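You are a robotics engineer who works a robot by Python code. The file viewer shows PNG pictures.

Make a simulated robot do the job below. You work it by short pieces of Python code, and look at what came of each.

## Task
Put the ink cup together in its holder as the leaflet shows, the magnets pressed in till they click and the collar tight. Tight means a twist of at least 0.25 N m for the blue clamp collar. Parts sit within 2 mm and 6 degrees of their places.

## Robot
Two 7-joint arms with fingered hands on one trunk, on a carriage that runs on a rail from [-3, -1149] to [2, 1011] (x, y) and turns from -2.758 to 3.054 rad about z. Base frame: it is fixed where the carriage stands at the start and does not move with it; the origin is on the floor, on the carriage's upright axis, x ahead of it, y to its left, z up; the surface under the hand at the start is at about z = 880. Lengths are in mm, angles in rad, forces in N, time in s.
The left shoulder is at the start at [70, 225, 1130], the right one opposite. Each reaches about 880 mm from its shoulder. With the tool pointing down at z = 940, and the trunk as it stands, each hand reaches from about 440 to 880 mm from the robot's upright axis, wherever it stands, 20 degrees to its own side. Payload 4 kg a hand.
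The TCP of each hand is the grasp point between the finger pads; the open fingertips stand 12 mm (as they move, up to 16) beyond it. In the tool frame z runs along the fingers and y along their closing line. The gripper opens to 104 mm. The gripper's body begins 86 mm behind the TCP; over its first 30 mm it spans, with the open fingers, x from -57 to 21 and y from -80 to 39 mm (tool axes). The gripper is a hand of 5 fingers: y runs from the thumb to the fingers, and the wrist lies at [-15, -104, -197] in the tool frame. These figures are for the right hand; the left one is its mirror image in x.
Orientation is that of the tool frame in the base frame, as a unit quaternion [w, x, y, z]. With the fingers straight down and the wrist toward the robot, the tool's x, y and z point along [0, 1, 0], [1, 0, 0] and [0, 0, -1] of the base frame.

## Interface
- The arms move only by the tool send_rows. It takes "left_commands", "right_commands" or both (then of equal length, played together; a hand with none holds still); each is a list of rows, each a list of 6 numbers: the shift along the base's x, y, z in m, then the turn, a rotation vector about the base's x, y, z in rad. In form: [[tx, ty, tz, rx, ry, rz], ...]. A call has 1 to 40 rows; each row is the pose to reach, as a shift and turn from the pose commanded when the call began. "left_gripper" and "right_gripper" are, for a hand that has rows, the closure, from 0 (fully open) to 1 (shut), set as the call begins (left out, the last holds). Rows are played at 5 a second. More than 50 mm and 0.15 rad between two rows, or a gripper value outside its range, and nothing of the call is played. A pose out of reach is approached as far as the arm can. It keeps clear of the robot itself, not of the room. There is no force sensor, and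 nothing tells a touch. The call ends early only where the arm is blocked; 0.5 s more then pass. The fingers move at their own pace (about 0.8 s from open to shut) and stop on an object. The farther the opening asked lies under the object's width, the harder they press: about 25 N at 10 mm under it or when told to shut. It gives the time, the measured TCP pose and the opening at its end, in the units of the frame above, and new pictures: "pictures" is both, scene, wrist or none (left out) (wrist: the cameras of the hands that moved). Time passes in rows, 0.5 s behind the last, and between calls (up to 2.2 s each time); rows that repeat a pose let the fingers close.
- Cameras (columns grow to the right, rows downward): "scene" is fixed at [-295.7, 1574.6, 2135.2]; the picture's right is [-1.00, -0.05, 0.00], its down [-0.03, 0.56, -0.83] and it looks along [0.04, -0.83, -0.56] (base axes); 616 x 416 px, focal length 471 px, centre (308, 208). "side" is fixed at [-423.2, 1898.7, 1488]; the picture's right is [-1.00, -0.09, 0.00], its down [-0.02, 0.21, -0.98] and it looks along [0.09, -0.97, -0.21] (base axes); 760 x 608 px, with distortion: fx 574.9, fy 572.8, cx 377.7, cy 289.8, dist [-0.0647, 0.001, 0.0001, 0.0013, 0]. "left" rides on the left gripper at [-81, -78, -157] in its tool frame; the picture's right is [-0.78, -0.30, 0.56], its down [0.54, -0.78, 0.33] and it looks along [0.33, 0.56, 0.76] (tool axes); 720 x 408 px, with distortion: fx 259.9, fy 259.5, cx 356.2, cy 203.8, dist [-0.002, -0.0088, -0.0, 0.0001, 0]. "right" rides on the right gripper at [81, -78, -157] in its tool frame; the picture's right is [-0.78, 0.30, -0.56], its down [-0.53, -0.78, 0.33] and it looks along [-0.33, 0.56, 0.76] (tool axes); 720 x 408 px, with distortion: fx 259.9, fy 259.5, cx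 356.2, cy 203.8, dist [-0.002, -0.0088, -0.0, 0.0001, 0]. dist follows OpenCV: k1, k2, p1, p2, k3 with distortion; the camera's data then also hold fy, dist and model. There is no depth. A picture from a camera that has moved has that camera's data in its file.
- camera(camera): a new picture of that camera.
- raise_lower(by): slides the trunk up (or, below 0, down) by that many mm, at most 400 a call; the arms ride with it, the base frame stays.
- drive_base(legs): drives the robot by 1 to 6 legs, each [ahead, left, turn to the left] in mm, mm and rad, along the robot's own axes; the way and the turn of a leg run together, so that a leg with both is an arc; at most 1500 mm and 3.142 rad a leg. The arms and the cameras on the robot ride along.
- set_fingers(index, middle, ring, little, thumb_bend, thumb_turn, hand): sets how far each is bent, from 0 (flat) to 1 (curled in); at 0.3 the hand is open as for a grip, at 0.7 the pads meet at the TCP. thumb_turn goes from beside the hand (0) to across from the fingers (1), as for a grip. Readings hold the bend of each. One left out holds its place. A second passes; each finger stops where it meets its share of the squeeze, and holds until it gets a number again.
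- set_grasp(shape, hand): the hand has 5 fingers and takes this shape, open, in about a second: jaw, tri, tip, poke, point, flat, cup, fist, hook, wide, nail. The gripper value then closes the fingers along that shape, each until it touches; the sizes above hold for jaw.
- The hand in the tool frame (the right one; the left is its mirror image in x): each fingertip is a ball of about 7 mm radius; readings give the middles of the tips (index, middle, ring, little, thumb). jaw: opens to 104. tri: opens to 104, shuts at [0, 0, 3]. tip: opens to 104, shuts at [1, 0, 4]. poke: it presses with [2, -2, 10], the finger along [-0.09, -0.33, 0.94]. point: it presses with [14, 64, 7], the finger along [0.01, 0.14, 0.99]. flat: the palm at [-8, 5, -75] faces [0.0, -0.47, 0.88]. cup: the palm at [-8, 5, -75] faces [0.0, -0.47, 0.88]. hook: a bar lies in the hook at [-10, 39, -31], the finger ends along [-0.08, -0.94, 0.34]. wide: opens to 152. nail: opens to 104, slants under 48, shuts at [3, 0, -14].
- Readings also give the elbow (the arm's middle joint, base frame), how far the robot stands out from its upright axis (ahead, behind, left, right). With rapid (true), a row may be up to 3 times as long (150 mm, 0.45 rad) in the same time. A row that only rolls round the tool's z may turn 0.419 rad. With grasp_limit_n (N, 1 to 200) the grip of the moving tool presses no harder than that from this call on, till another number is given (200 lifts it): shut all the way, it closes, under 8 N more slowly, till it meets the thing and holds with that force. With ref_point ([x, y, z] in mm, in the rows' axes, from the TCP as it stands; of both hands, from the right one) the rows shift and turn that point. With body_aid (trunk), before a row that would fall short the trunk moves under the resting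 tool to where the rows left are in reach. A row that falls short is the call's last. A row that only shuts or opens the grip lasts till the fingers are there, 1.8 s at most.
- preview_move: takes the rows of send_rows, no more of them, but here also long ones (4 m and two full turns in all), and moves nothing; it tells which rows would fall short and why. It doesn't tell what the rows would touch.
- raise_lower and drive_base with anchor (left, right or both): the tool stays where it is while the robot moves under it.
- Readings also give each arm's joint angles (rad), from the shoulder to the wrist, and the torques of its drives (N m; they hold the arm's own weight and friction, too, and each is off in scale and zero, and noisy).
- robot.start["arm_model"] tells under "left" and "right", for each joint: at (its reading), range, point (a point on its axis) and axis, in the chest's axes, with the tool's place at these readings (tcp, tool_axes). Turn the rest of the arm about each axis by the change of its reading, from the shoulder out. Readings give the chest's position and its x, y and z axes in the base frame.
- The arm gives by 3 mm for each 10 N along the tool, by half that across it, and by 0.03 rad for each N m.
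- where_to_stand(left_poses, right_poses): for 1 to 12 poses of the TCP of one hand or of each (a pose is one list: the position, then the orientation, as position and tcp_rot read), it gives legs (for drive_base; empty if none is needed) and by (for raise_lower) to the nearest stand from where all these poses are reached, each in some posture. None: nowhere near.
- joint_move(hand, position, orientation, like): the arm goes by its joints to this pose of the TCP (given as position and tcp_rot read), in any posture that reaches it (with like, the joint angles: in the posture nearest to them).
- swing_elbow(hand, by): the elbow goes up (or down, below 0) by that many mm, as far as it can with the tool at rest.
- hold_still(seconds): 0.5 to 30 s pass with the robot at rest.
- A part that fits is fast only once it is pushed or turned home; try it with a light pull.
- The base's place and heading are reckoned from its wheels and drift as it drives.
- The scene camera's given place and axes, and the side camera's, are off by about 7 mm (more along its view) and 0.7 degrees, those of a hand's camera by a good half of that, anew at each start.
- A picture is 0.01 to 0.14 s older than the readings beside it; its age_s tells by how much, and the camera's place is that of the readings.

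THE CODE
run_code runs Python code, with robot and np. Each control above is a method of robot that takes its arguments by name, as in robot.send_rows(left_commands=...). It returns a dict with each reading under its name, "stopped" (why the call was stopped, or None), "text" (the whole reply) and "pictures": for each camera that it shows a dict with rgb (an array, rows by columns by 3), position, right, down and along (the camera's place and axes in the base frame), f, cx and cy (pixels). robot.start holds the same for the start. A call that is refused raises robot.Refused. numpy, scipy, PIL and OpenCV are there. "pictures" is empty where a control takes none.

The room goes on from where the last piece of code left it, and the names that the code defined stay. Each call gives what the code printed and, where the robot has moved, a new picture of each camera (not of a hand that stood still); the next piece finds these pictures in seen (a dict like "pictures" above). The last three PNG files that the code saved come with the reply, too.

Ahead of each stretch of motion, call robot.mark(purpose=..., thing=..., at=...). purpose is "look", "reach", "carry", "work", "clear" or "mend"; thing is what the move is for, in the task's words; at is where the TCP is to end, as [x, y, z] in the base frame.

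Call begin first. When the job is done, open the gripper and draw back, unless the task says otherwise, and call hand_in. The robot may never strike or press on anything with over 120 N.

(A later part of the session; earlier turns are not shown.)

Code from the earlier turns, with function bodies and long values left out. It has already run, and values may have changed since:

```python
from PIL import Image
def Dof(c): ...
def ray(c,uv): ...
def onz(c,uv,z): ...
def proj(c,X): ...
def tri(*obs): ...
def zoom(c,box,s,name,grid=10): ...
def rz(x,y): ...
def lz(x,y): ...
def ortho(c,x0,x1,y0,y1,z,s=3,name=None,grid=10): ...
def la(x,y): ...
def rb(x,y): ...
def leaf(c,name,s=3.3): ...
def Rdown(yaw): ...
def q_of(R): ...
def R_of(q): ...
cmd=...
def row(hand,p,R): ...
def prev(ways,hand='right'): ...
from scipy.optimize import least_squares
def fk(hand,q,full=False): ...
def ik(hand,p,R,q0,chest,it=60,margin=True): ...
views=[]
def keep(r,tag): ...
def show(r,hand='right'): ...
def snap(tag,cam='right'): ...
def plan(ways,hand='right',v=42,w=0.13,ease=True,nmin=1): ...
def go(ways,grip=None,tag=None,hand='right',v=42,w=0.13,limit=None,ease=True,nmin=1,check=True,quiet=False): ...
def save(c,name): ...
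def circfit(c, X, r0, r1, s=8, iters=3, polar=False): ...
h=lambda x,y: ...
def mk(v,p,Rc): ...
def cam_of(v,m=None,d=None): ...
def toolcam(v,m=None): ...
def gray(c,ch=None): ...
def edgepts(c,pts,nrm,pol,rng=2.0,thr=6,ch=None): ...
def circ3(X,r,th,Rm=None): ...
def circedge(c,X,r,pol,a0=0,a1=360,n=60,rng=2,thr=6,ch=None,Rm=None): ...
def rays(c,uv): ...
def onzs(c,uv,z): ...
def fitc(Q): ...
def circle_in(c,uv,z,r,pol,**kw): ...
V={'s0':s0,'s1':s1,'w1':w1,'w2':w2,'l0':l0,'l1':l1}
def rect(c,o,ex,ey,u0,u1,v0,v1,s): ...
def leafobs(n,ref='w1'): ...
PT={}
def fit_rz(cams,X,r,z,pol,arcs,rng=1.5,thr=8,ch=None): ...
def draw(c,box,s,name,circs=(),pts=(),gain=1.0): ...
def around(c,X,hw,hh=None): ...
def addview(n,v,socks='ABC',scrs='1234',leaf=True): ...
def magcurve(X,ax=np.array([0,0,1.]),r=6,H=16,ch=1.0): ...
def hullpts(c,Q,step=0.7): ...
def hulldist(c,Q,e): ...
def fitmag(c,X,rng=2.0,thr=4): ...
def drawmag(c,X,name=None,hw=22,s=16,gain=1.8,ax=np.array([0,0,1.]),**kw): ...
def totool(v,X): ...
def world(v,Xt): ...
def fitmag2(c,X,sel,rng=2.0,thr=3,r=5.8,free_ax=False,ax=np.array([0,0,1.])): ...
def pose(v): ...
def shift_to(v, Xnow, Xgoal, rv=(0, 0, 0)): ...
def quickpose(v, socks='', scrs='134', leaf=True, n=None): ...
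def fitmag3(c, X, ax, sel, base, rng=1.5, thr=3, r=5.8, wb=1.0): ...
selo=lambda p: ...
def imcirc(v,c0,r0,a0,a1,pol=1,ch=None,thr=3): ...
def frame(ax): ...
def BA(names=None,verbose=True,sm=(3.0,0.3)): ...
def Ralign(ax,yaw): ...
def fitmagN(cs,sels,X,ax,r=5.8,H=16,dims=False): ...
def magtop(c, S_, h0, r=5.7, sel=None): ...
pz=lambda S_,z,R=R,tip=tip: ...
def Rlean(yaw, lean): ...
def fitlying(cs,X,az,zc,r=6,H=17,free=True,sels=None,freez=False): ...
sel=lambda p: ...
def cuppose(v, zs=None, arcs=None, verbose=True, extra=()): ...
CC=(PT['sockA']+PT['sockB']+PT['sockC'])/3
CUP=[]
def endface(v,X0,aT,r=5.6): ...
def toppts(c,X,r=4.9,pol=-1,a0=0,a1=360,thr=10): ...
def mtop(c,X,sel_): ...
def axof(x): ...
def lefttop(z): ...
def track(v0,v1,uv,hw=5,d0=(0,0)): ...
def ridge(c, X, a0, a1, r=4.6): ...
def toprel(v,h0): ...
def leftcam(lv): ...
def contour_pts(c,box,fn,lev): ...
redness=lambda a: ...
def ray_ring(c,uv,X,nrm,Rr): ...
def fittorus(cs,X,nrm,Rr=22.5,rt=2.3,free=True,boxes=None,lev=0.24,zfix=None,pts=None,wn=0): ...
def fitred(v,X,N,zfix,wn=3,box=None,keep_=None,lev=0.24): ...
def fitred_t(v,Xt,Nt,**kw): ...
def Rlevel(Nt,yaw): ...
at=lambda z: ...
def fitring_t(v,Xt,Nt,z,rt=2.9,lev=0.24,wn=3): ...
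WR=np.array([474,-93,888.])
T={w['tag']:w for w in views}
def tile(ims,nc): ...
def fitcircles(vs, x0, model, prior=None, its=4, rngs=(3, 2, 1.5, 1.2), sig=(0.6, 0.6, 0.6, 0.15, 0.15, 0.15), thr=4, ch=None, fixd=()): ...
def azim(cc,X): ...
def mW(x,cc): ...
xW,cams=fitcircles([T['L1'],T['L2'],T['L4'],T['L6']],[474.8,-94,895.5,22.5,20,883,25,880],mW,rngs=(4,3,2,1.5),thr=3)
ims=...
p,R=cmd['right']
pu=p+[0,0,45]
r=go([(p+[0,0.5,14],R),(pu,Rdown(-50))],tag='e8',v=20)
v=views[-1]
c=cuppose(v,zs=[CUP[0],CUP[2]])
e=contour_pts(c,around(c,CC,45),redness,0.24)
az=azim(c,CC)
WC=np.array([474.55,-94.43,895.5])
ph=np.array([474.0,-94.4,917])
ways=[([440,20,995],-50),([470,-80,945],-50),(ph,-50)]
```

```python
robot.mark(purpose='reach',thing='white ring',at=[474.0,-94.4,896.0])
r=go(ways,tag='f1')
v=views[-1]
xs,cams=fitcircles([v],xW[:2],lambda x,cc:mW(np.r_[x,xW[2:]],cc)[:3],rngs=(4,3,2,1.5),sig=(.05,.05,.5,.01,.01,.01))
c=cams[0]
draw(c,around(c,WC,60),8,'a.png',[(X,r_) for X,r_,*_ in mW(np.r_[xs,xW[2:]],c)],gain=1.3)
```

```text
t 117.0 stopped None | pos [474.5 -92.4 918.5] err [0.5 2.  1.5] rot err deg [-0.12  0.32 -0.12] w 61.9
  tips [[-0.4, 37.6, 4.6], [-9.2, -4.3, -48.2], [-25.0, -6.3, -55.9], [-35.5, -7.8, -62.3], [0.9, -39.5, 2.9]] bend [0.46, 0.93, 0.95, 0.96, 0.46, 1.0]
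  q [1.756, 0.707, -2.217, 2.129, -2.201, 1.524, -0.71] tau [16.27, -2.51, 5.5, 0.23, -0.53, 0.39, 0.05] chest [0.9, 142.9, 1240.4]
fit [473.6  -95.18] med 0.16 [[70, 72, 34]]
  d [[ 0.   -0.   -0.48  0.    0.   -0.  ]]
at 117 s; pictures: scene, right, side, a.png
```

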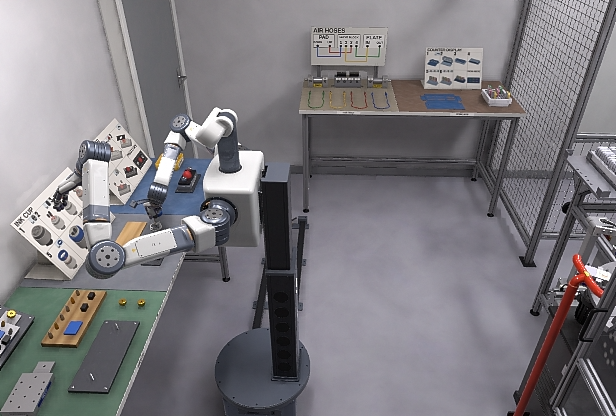

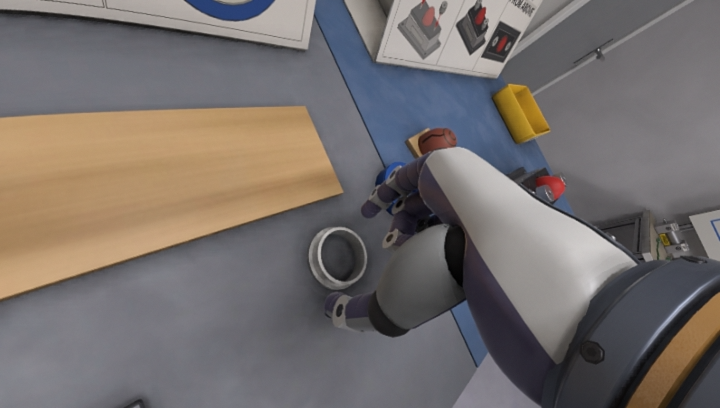

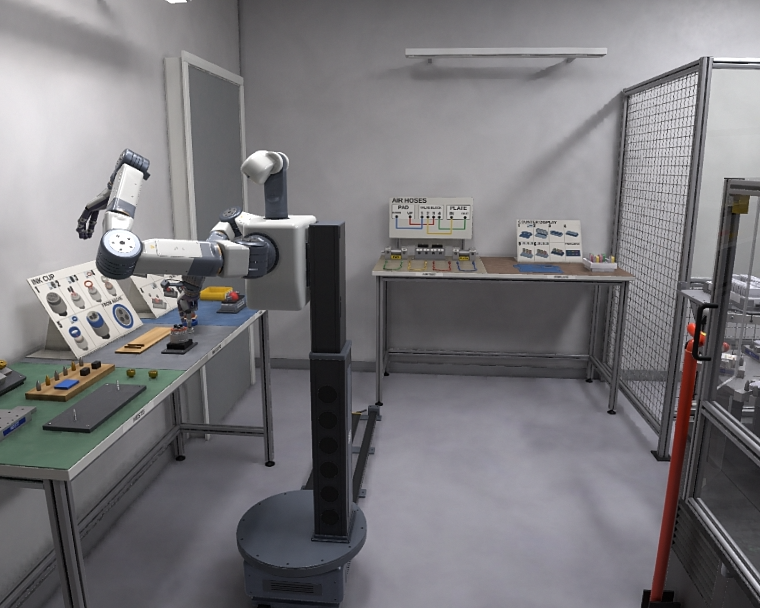

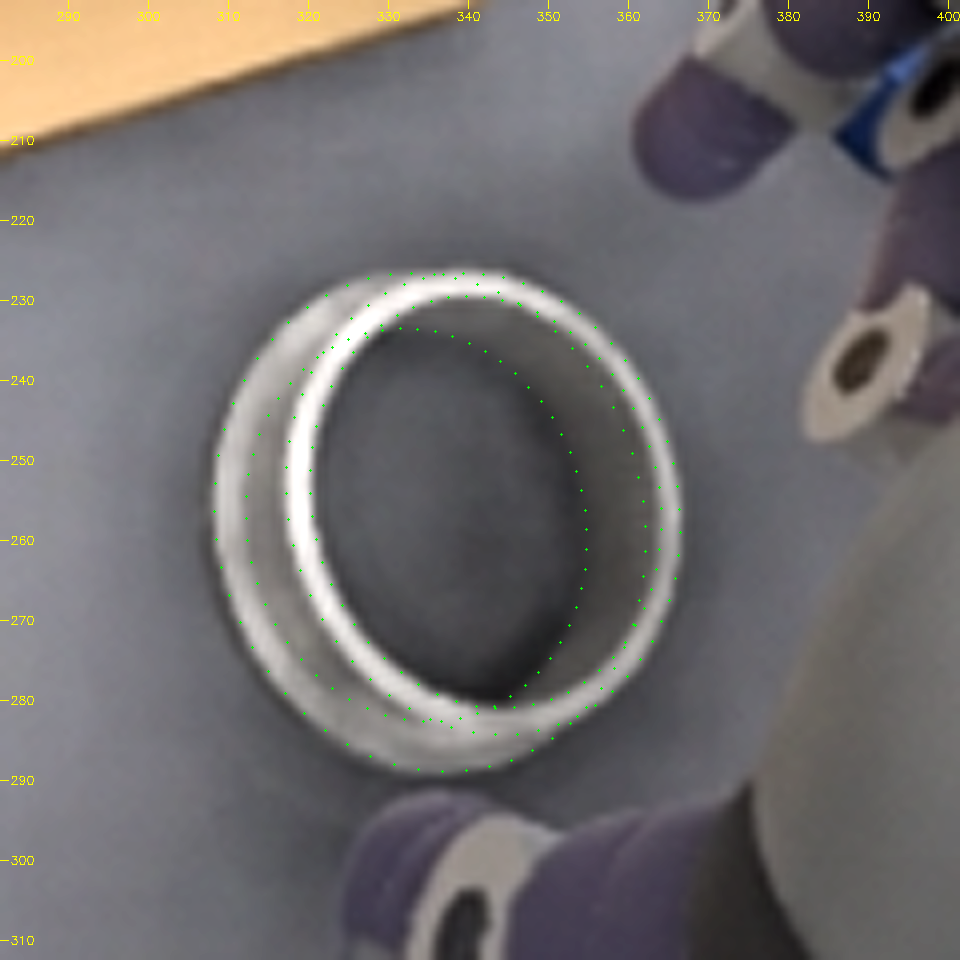

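```python
p,R=cmd['right']
pg=np.array([p[0]-0.7,p[1]-3.3,894.2])
robot.mark(purpose='reach',thing='white ring',at=[float(a) for a in pg])
r=go([(np.r_[pg[:2],906],-50),(pg,-50)],v=14)
r=go([(pg,-50)],grip=1.0,limit=6,nmin=8,tag='f2')
v=views[-1]; c=cam_of(v)
draw(c,around(c,WC,60),8,'a.png',[(X,r_) for X,r_,*_ in mW(np.r_[xs,xW[2:]],c)],gain=1.3)
```

```text
t 117.9 stopped None | pos [473.4 -96.7 896.5] err [0.1 1.  2.3] rot err deg [-0.08  0.22 -0.23] w 61.9
  tips [[-0.4, 37.6, 4.6], [-9.2, -4.3, -48.2], [-25.0, -6.3, -55.9], [-35.5, -7.8, -62.3], [0.9, -39.5, 2.9]] bend [0.46, 0.93, 0.95, 0.96, 0.46, 1.0]
  q [1.705, 0.702, -2.239, 2.105, -2.253, 1.499, -0.686] tau [15.87, -2.65, 5.66, -0.23, -0.53, 0.34, 0.01] chest [0.9, 142.6, 1240.4]
t 120.4 stopped None | pos [471.7 -96.6 895.9] err [-1.6  1.1  1.7] rot err deg [-0.08  0.22 -0.23] w 40.0
  tips [[-0.6, 25.8, 3.5], [-9.1, -3.1, -59.5], [-24.9, -5.1, -65.3], [-36.9, -5.1, -71.9], [0.0, -29.8, 2.8]] bend [0.55, 1.0, 1.0, 1.0, 0.55, 1.0]
  q [1.705, 0.702, -2.239, 2.108, -2.255, 1.501, -0.684] tau [16.47, -2.36, 5.78, 0.17, -0.42, 0.48, 0.02] chest [0.8, 142.6, 1240.4]
at 120 s; pictures: scene, right, side, a.png
```

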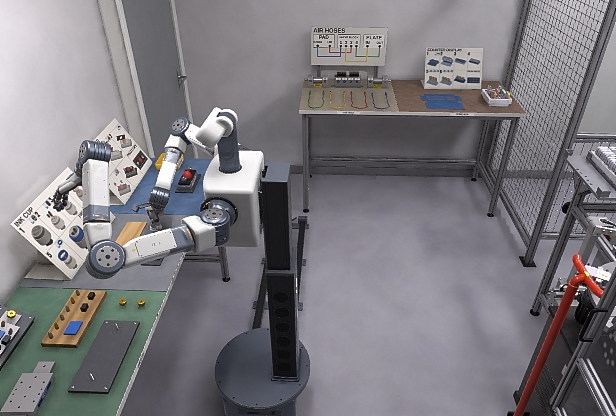

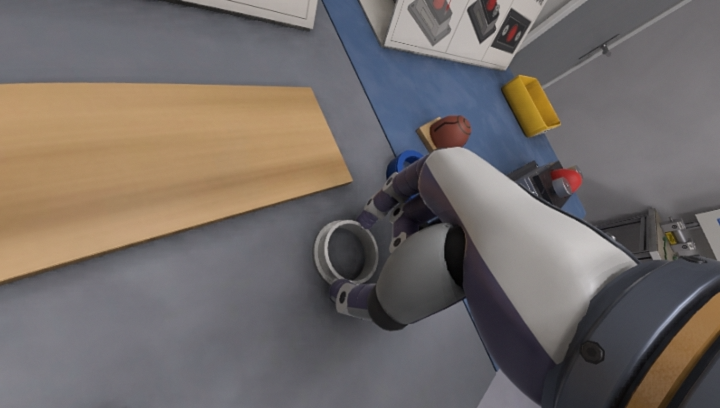

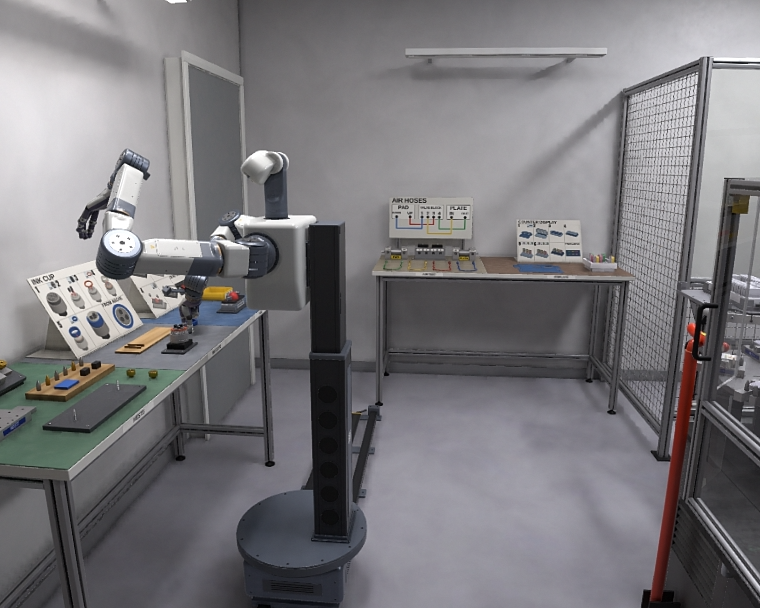

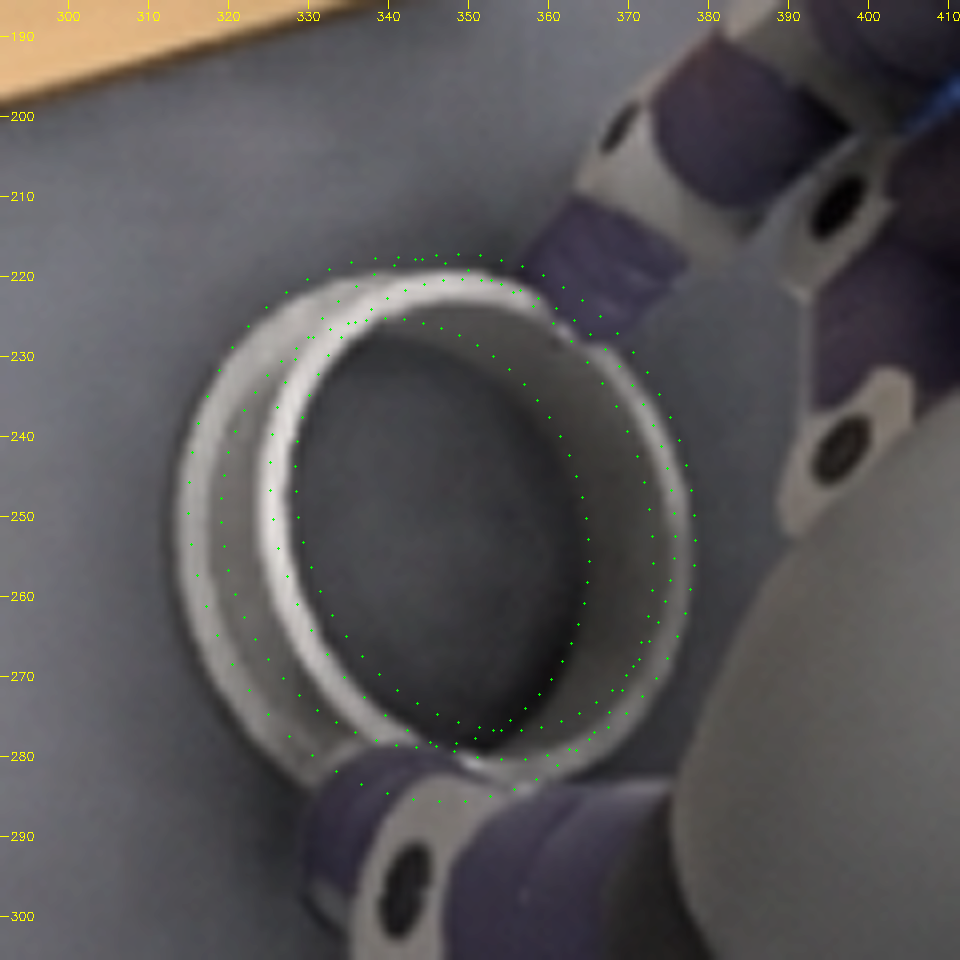

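```python
robot.mark(purpose='carry',thing='white ring',at=[414.5,97.0,968.0])
p,R=cmd['right']
r=go([(p+[0,0,8],-50),(p+[-2,4,25],-50)],v=10,tag='f3')
v=views[-1]
flip=np.diag([1,-1,-1.])
def flipcam(v):
    tc=toolcam(v); c=dict(tc); c['position']=flip@tc['position']
    for k in('right','down','along'): c[k]=flip@tc[k]
    return c
def onplane(c,uv,X,N):
    o,d=rays(c,uv); return o+d*(((X-o)@N)/(d@N))[:,None]
def fitpart(c,X,N,feats,zprior=None,rngs=(4,2.5,1.5,1.2),thr=4,ch=None,mask=None,wn=0.0):
    # rigid pose of a turned part; feats: (dz along N from X, r, pol, a0, a1 relative to the camera's azimuth)
    x=np.r_[X,N[:2]/N[2]]
    def un(x):
        n=np.r_[x[3:5],1]; n/=np.linalg.norm(n); e1=c['position']-x[:3]; e1=e1-n*(e1@n); e1/=np.linalg.norm(e1); return x[:3],n,np.c_[e1,np.cross(n,e1),n]
    for rg in rngs:
        X,n,Rm=un(x)
        E=[circedge(c,X+n*dz,r_,pol,a0,a1,n=max(6,int((a1-a0)/5)),rng=rg,thr=thr,ch=ch,Rm=Rm) for dz,r_,pol,a0,a1 in feats]
        if mask is not None: E=[e[mask(e)] if len(e) else e for e in E]
        def f(x):
            X,n,Rm=un(x); out=[(np.linalg.norm(onplane(c,e,X+n*dz,n)-X-n*dz,axis=1)-r_)/0.3 for (dz,r_,*_),e in zip(feats,E) if len(e)>2]
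            res=np.concatenate(out); res=np.sign(res)*np.sqrt(np.log1p(res**2))
            return np.r_[res,(x[2]-zprior[0])/zprior[1] if zprior else 0,wn*(x[3:5]-N[:2]/N[2])]
        o=least_squares(f,x,x_scale=[1,1,1,.05,.05]); x=o.x
    X,n,Rm=un(x); return X,n,Rm,np.median(np.abs(o.fun)).round(2),[len(e) for e in E]
FW=[(0,22.6,-1,0,360),(0,20.18,1,0,360),(-9.97,25.24,-1,-80,80)]
def nofing(e): return ~(((np.abs(e[:,0]-343)<14)&(e[:,1]>276))|(np.hypot(e[:,0]-364,e[:,1]-223)<8))
for t in ['f2','f3']:
    w=[u for u in views if u['tag']==t][-1]; fc=flipcam(w)
    o=fitpart(fc,np.array([0,1.5,-0.5]),np.array([0,0,1.]),FW,mask=nofing); print(t,flip@o[0],flip@o[1],o[3:])
draw(fc,around(fc,o[0],50),9,'a.png',[(o[0]+o[1]*dz,r_,(0,255,0),o[2]) for dz,r_,*_ in FW],gain=1.3)
```

```text
t 121.5 stopped None | pos [469.2 -91.7 919.7] err [-2.1  2.   0.5] rot err deg [-0.08  0.22 -0.23] w 40.0
  tips [[-0.6, 25.8, 3.5], [-8.5, -1.6, -59.4], [-26.5, -5.4, -65.2], [-36.9, -5.1, -71.9], [0.0, -29.8, 2.8]] bend [0.55, 1.0, 1.0, 1.0, 0.55, 1.0]
  q [1.752, 0.714, -2.211, 2.147, -2.204, 1.536, -0.702] tau [16.18, -3.42, 6.2, 0.22, -0.34, 0.54, 0.04] chest [0.7, 142.6, 1240.4]
f2 [ 2.76 -2.73 -0.73] [-0.01 -0.01 -1.  ] (np.float64(0.2), [55, 60, 24])
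f3 [ 2.7  -2.68 -0.58] [-0.01 -0.01 -1.  ] (np.float64(0.24), [48, 52, 19])
at 122 s; pictures: scene, right, side, a.png
```

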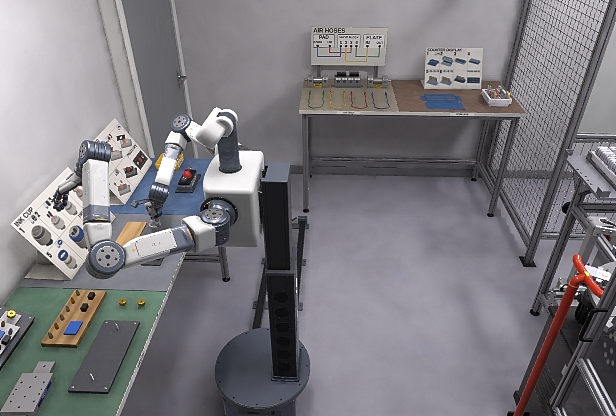

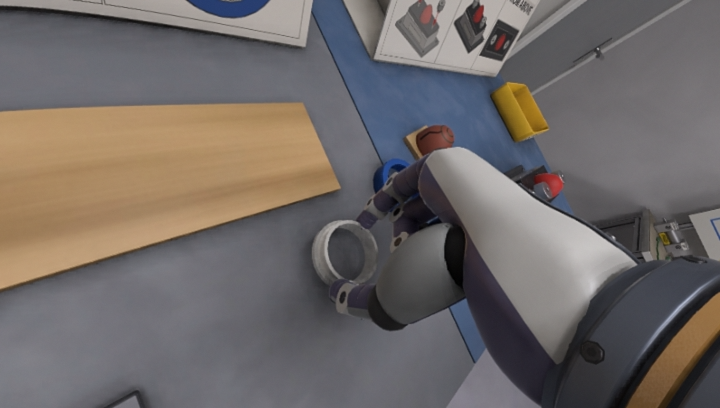

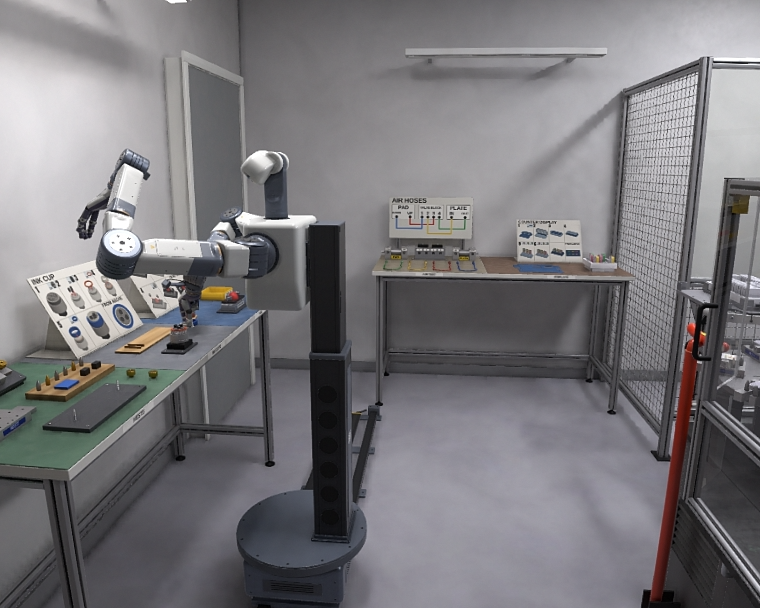

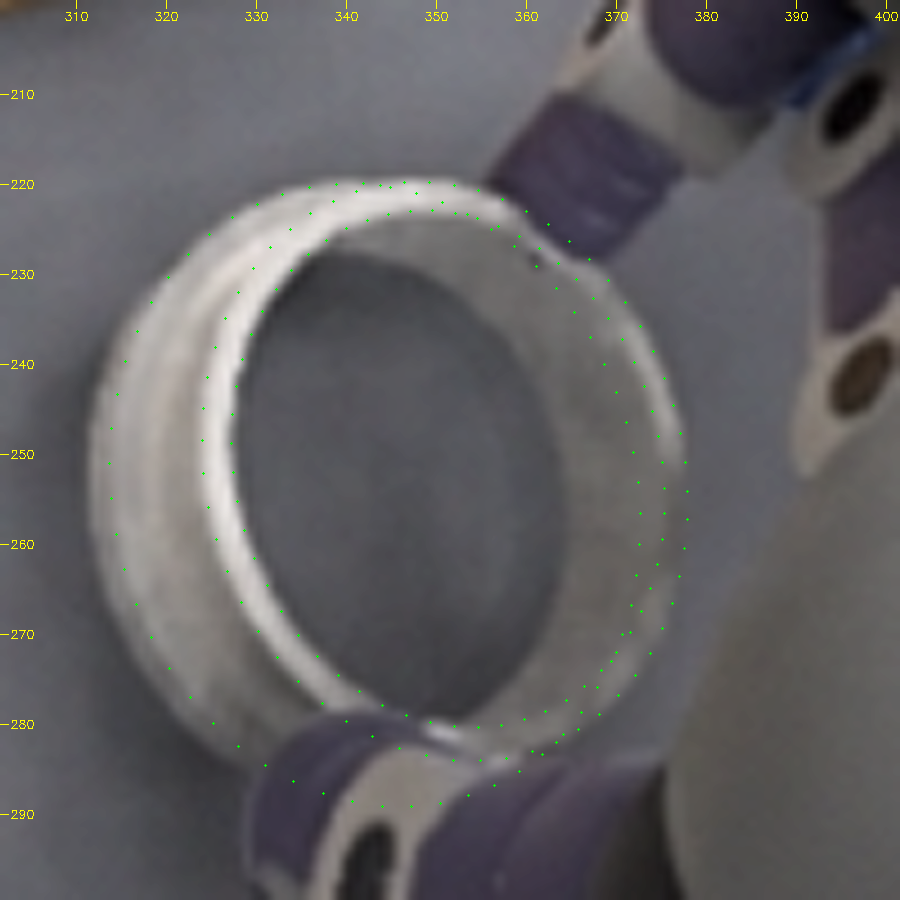

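```python
XtW=np.array([2.0,-2.0,0.8]); NtW=flip@o[1]
Rw=Rlevel(NtW,-50); print(np.degrees((Rw*Rdown(-50).inv()).as_rotvec()))
ph=np.array([415.6,95.6,976.5])
robot.mark(purpose='carry',thing='white ring',at=[415.6,95.6,968.0])
r=go([([460,-55,965],-50),([432,40,1003],Rw),([417.5,89,1003],Rw),(ph+[0,0,18],Rw),(ph,Rw)],v=32,tag='f4')
v=views[-1]; c=cuppose(v,zs=[CUP[2]])
def wring(v,z=0.8):
    fc=flipcam(v); o=fitpart(fc,flip@XtW,flip@NtW,FW[:2],mask=nofing,zprior=(-z,0.02),rngs=(2,1.5,1.2),wn=20); X,N=flip@o[0],flip@o[1]
    Xw=world(v,X); Nw=pose(v)[1].apply(N); print('in hand',X,N,o[3:],'| top-CC',Xw-CC,'bottom-CC',Xw-14*Nw-CC,'N',Nw); return Xw,Nw
Xw,Nw=wring(v)
cs=[(PT['sock'+k]+[0,0,9],6,(255,255,0)) for k in 'ABC']+[(CC+[0,0,-18.08],29.82,(255,0,0)),(CC+[0,0,-2.5],25.1,(255,0,0)),(CC+[0,0,-.5],19.7,(0,255,255)),(Xw,21.4,(0,255,0),frame(Nw)),(Xw-14*Nw,25.2,(0,255,0),frame(Nw))]
draw(c,around(c,CC+[0,0,5],55),9,'a.png',cs,gain=1.4)
```

```text
[0.13 0.66 0.  ]
t 123.8 stopped None | pos [414.1  95.7 979.1] err [-1.5  0.1  2.6] rot err deg [-0.26  0.02 -0.37] w 40.0
  tips [[-0.6, 25.8, 3.5], [-8.5, -1.6, -59.4], [-26.5, -5.4, -65.2], [-36.9, -5.1, -71.9], [0.0, -29.8, 2.8]] bend [0.55, 1.0, 1.0, 1.0, 0.55, 1.0]
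  q [1.806, 0.155, -1.972, 2.07, -1.765, 1.742, -0.379] tau [16.47, -0.7, 6.38, -1.06, -0.31, 0.54, 0.08] chest [-0.5, 141.7, 1236.7]
cuppose f4 [414.42  94.64 977.5 ] d [ 0.32 -1.06 -1.6   0.27 -0.21  0.13] n [40, 40, 40] med 0.29
in hand [ 2.29 -1.87  0.8 ] [ 0.   -0.02 -1.  ] (np.float64(0.23), [30, 54]) | top-CC [ 0.11 -1.95 19.8 ] bottom-CC [ 0.18 -2.17  5.8 ] N [-0.    0.02  1.  ]
at 124 s; pictures: scene, right, side, a.png
```

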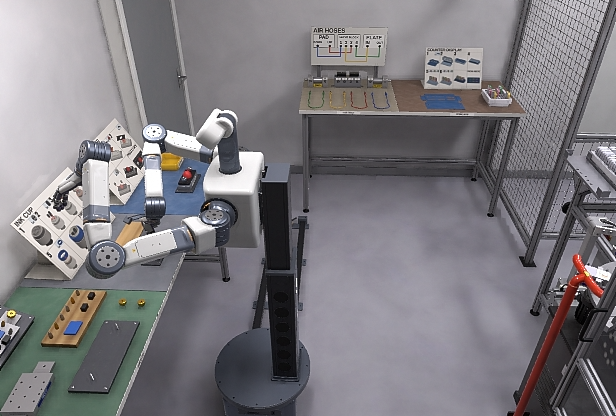

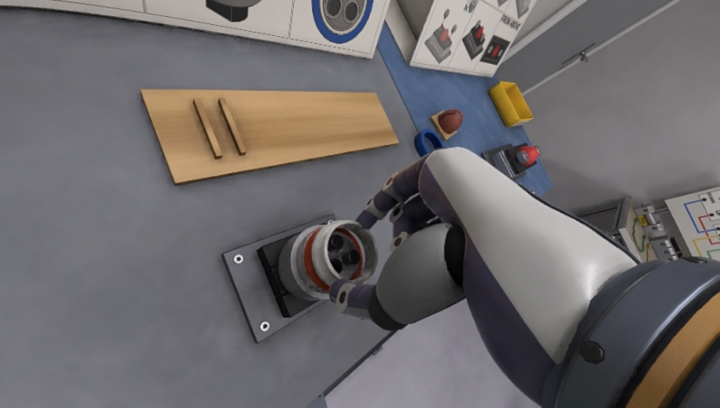

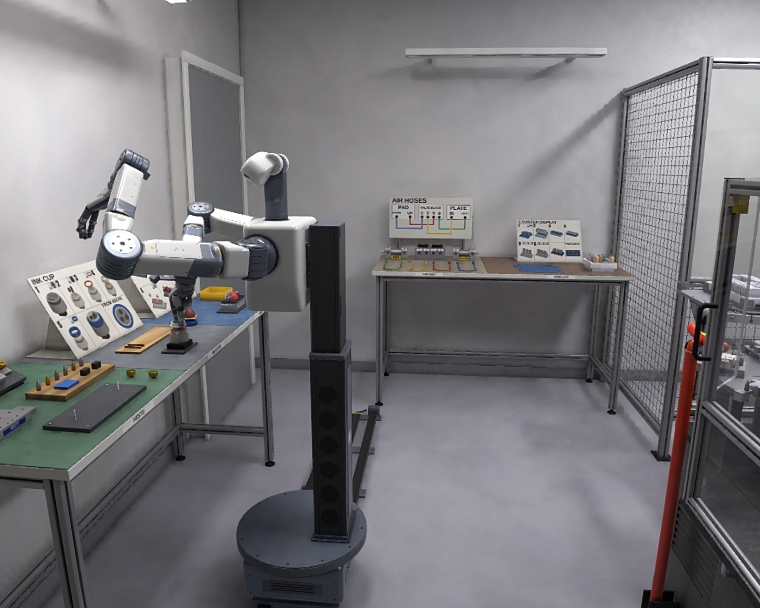

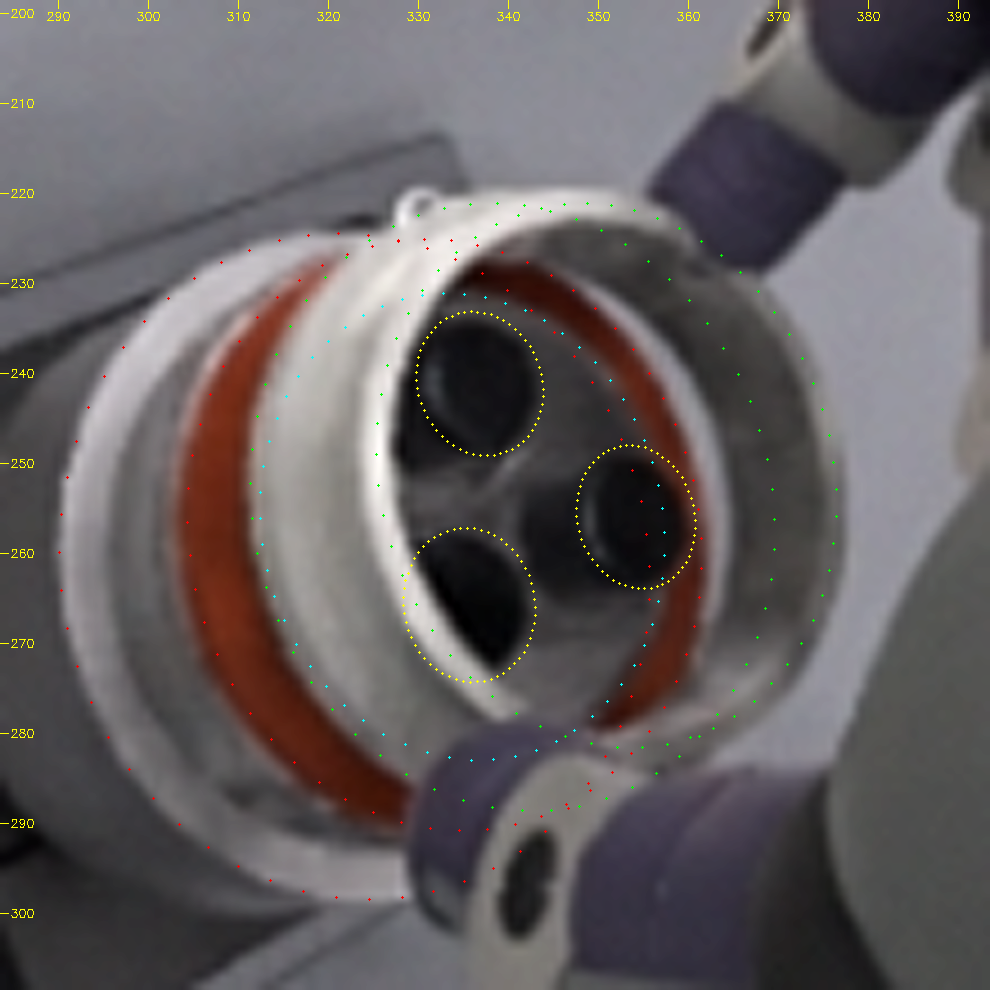

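```python
p,R=cmd['right']
p=p+[-0.1,1.9,-4.8]
r=go([(p,R)],v=3,nmin=2,tag='f5')
v=views[-1]; c=cuppose(v,zs=[CUP[2]])
Xw,Nw=wring(v)
def csW(Xw,Nw): return [(PT['sock'+k]+[0,0,9],6,(255,255,0)) for k in 'ABC']+[(CC+[0,0,-18.08],29.82,(255,0,0)),(CC+[0,0,-2.5],25.1,(255,0,0)),(CC+[0,0,-.5],19.7,(0,255,255)),(Xw,21.4,(0,255,0),frame(Nw)),(Xw-14*Nw,25.2,(0,255,0),frame(Nw))]
draw(c,around(c,CC+[0,0,5],55),9,'a.png',csW(Xw,Nw),gain=1.4)
```

```text
t 124.4 stopped None | pos [413.2  99.4 972.5] err [-2.3  1.9  0.8] rot err deg [-0.22 -0.08 -0.38] w 40.0
  tips [[-0.6, 25.8, 3.5], [-8.5, -1.6, -59.4], [-26.5, -5.4, -65.2], [-36.9, -5.1, -71.9], [0.0, -29.8, 2.8]] bend [0.55, 1.0, 1.0, 1.0, 0.55, 1.0]
  q [1.798, 0.147, -1.979, 2.063, -1.772, 1.737, -0.372] tau [16.32, -1.19, 6.25, -1.69, -0.29, 0.57, 0.02] chest [-0.4, 142.2, 1236.7]
cuppose f5 [414.07  97.05 972.76] d [ 0.87 -2.35  0.26  0.31 -0.07  0.1 ] n [35, 40, 40] med 0.25
in hand [ 2.25 -1.92  0.8 ] [ 0.01 -0.02 -1.  ] (np.float64(0.26), [30, 59]) | top-CC [-0.3   0.46 15.06] bottom-CC [-0.32  0.26  1.06] N [0.   0.01 1.  ]
at 124 s; pictures: scene, right, side, a.png
```

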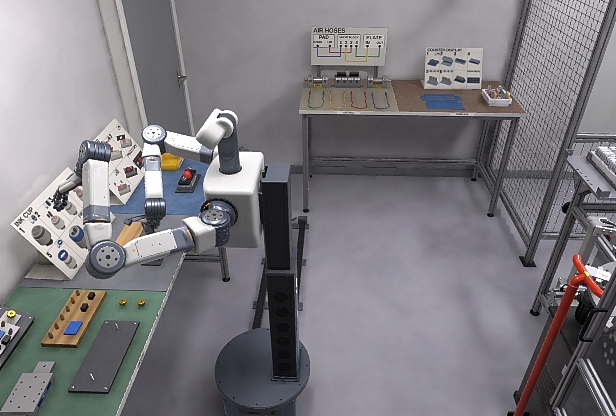

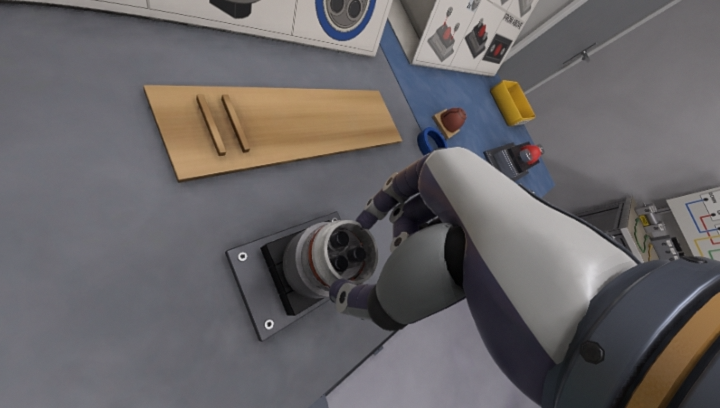

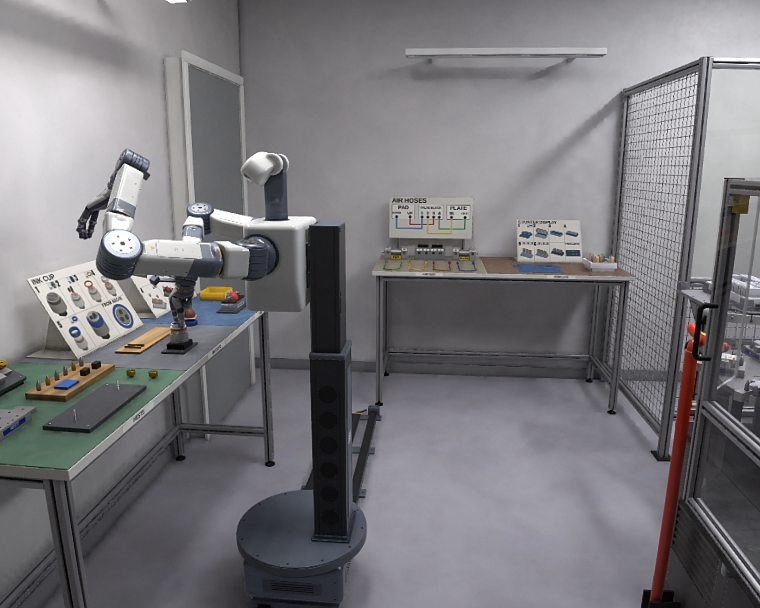

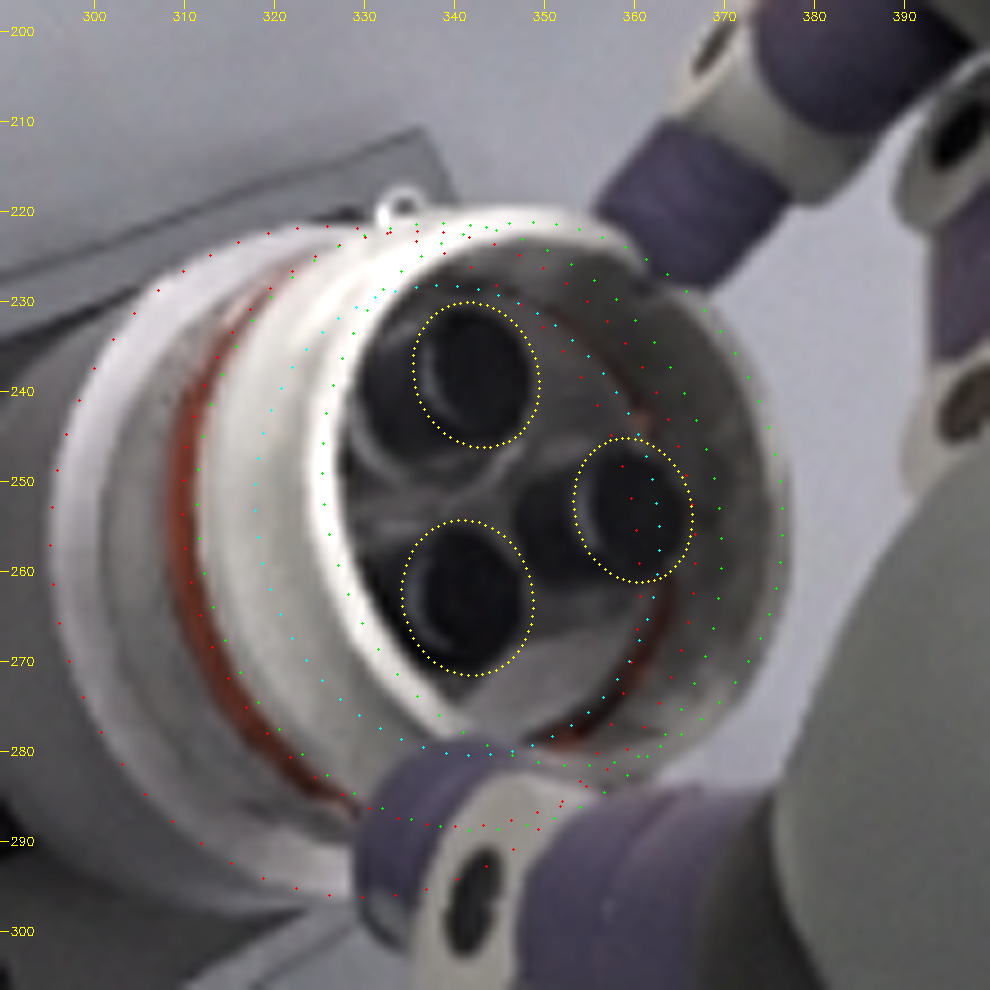

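```python
p,R=cmd['right']
p=p+[0.35,-0.3,-4.2]
r=go([(p,R)],v=2,nmin=3,tag='f6')
v=views[-1]; c=cuppose(v,zs=[CUP[2]])
Xw,Nw=wring(v)
draw(c,around(c,CC+[0,0,5],55),9,'a.png',csW(Xw,Nw),gain=1.4)
```

```text
t 125.6 stopped None | pos [415.8  99.2 969.9] err [-0.05  2.    2.4 ] rot err deg [-0.22 -0.08 -0.38] w 40.1
  tips [[-0.6, 25.8, 3.5], [-8.5, -1.6, -59.4], [-26.5, -5.4, -65.2], [-36.9, -5.1, -71.9], [0.0, -29.8, 2.8]] bend [0.55, 1.0, 1.0, 1.0, 0.55, 1.0]
  q [1.791, 0.145, -1.986, 2.056, -1.78, 1.733, -0.375] tau [17.0, -0.35, 6.37, -1.83, -0.38, 0.38, -0.01] chest [-0.5, 142.1, 1236.7]
cuppose f6 [415.59  98.05 969.15] d [-0.21 -1.15 -0.75 -0.07 -0.02  0.1 ] n [40, 40] med 0.21
in hand [ 2.18 -1.8   0.8 ] [ 0.03 -0.02 -1.  ] (np.float64(0.26), [30, 59]) | top-CC [ 1.24  1.32 11.43] bottom-CC [ 0.99  0.81 -2.56] N [0.02 0.04 1.  ]
at 126 s; pictures: scene, right, side, a.png
```

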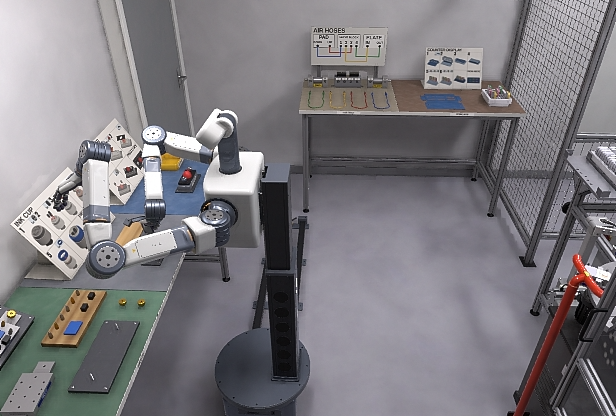

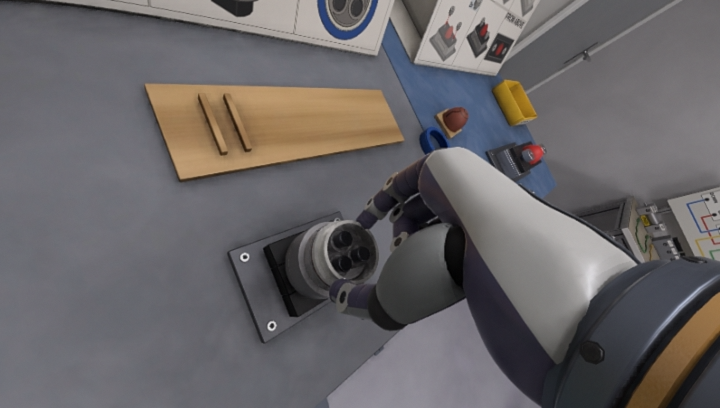

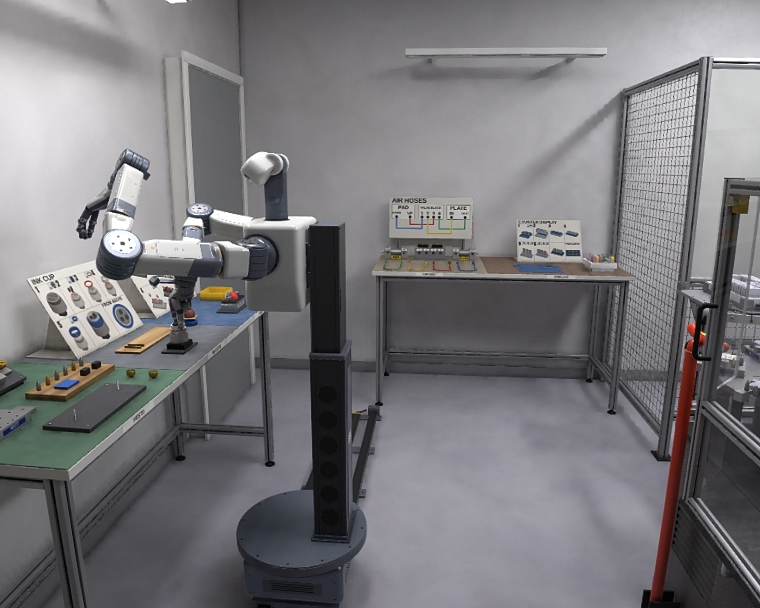

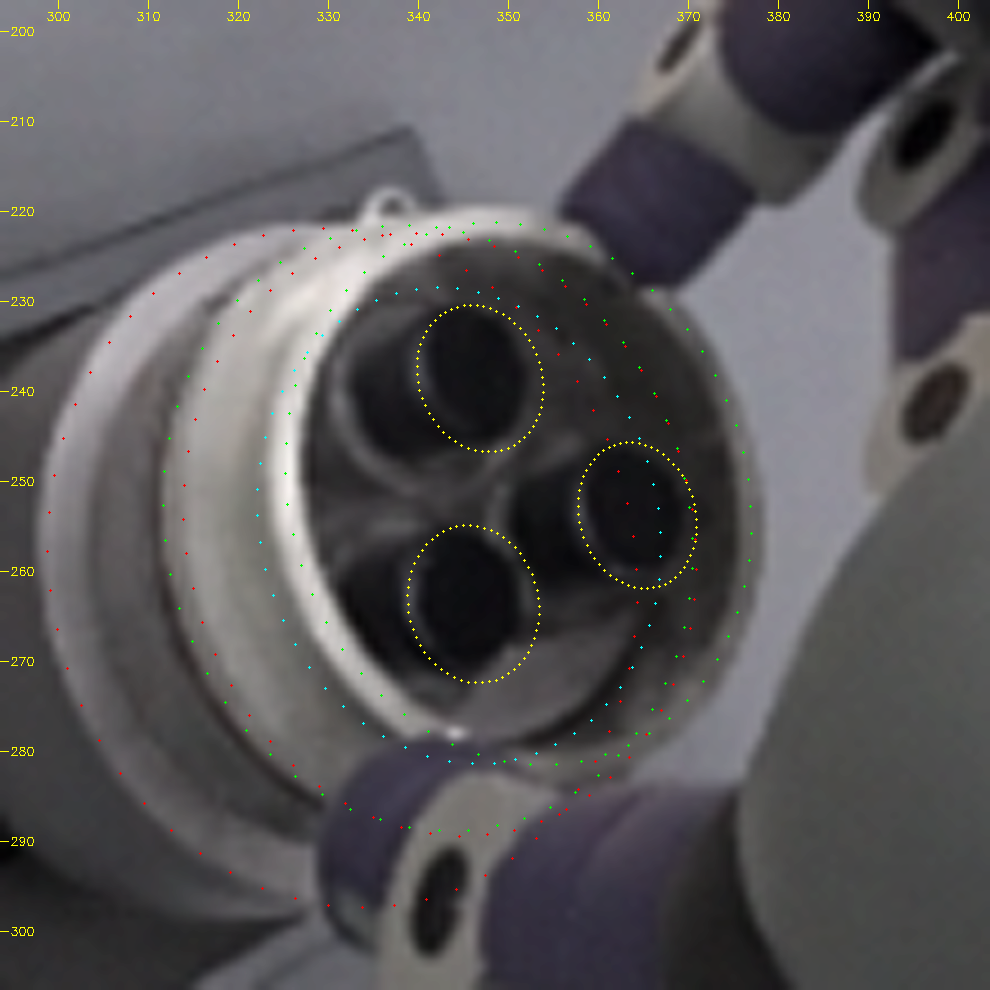

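```python
p,R=cmd['right']
pu=p+[0,0,42]
robot.mark(purpose='clear',thing='white ring',at=[float(a) for a in pu])
r=go([(p+[-0.3,0,0.4],R)],grip=0.41,nmin=3,quiet=True)
print(r['right_gripper_width'],r['right_fingertips'])
r=go([(p+[-0.3,0,14],R),(pu,Rdown(-50))],tag='f7',v=20)
v=views[-1]; V['f7']=v; c=cuppose(v,zs=[CUP[2]])
o=fitpart(c,CC+[0,0,11.5],np.array([0,0,1.]),FW[:2],rngs=(2,1.5,1.2)); print(o[0]-CC,o[1],o[3:])
o=fitpart(c,CC+[0,0,11.5],np.array([0,0,1.]),FW[:2],rngs=(2,1.5,1.2),zprior=(CC[2]+11.5,0.02)); print(o[0]-CC,o[1],o[3:])
draw(c,around(c,CC+[0,0,5],50),10,'a.png',csW(CC+[0,0,11.5],np.array([0,0,1.])),gain=1.4)
```

```text
63.7 [[-0.1, 37.5, 3.9], [-9.0, -2.8, -46.8], [-25.2, -6.7, -55.9], [-36.9, -7.9, -62.1], [-0.2, -38.5, 2.7]]
t 128.3 stopped None | pos [ 416.1  100.1 1013. ] err [0.25 2.9  3.5 ] rot err deg [ 0.    0.   -0.27] w 63.7
  tips [[-0.1, 37.5, 3.9], [-9.0, -2.8, -46.8], [-25.4, -6.7, -54.6], [-36.9, -7.9, -62.1], [-0.2, -38.5, 2.7]] bend [0.46, 0.93, 0.95, 0.96, 0.45, 1.0]
  q [1.868, 0.166, -1.922, 2.079, -1.703, 1.768, -0.401] tau [16.45, 0.13, 6.14, -2.59, -0.19, 0.64, 0.0] chest [-1.0, 142.9, 1238.2]
cuppose f7 [ 415.34   97.65 1010.78] d [-0.76 -2.45 -2.22  0.53 -0.17 -0.08] n [40, 40, 31, 40] med 0.42
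[ 0.47  0.48 11.18] [-0.   -0.01  1.  ] (np.float64(0.24), [66, 72])
[ 0.49  0.64 11.5 ] [-0.01 -0.01  1.  ] (np.float64(0.23), [66, 72])
at 128 s; pictures: scene, right, side, a.png
```

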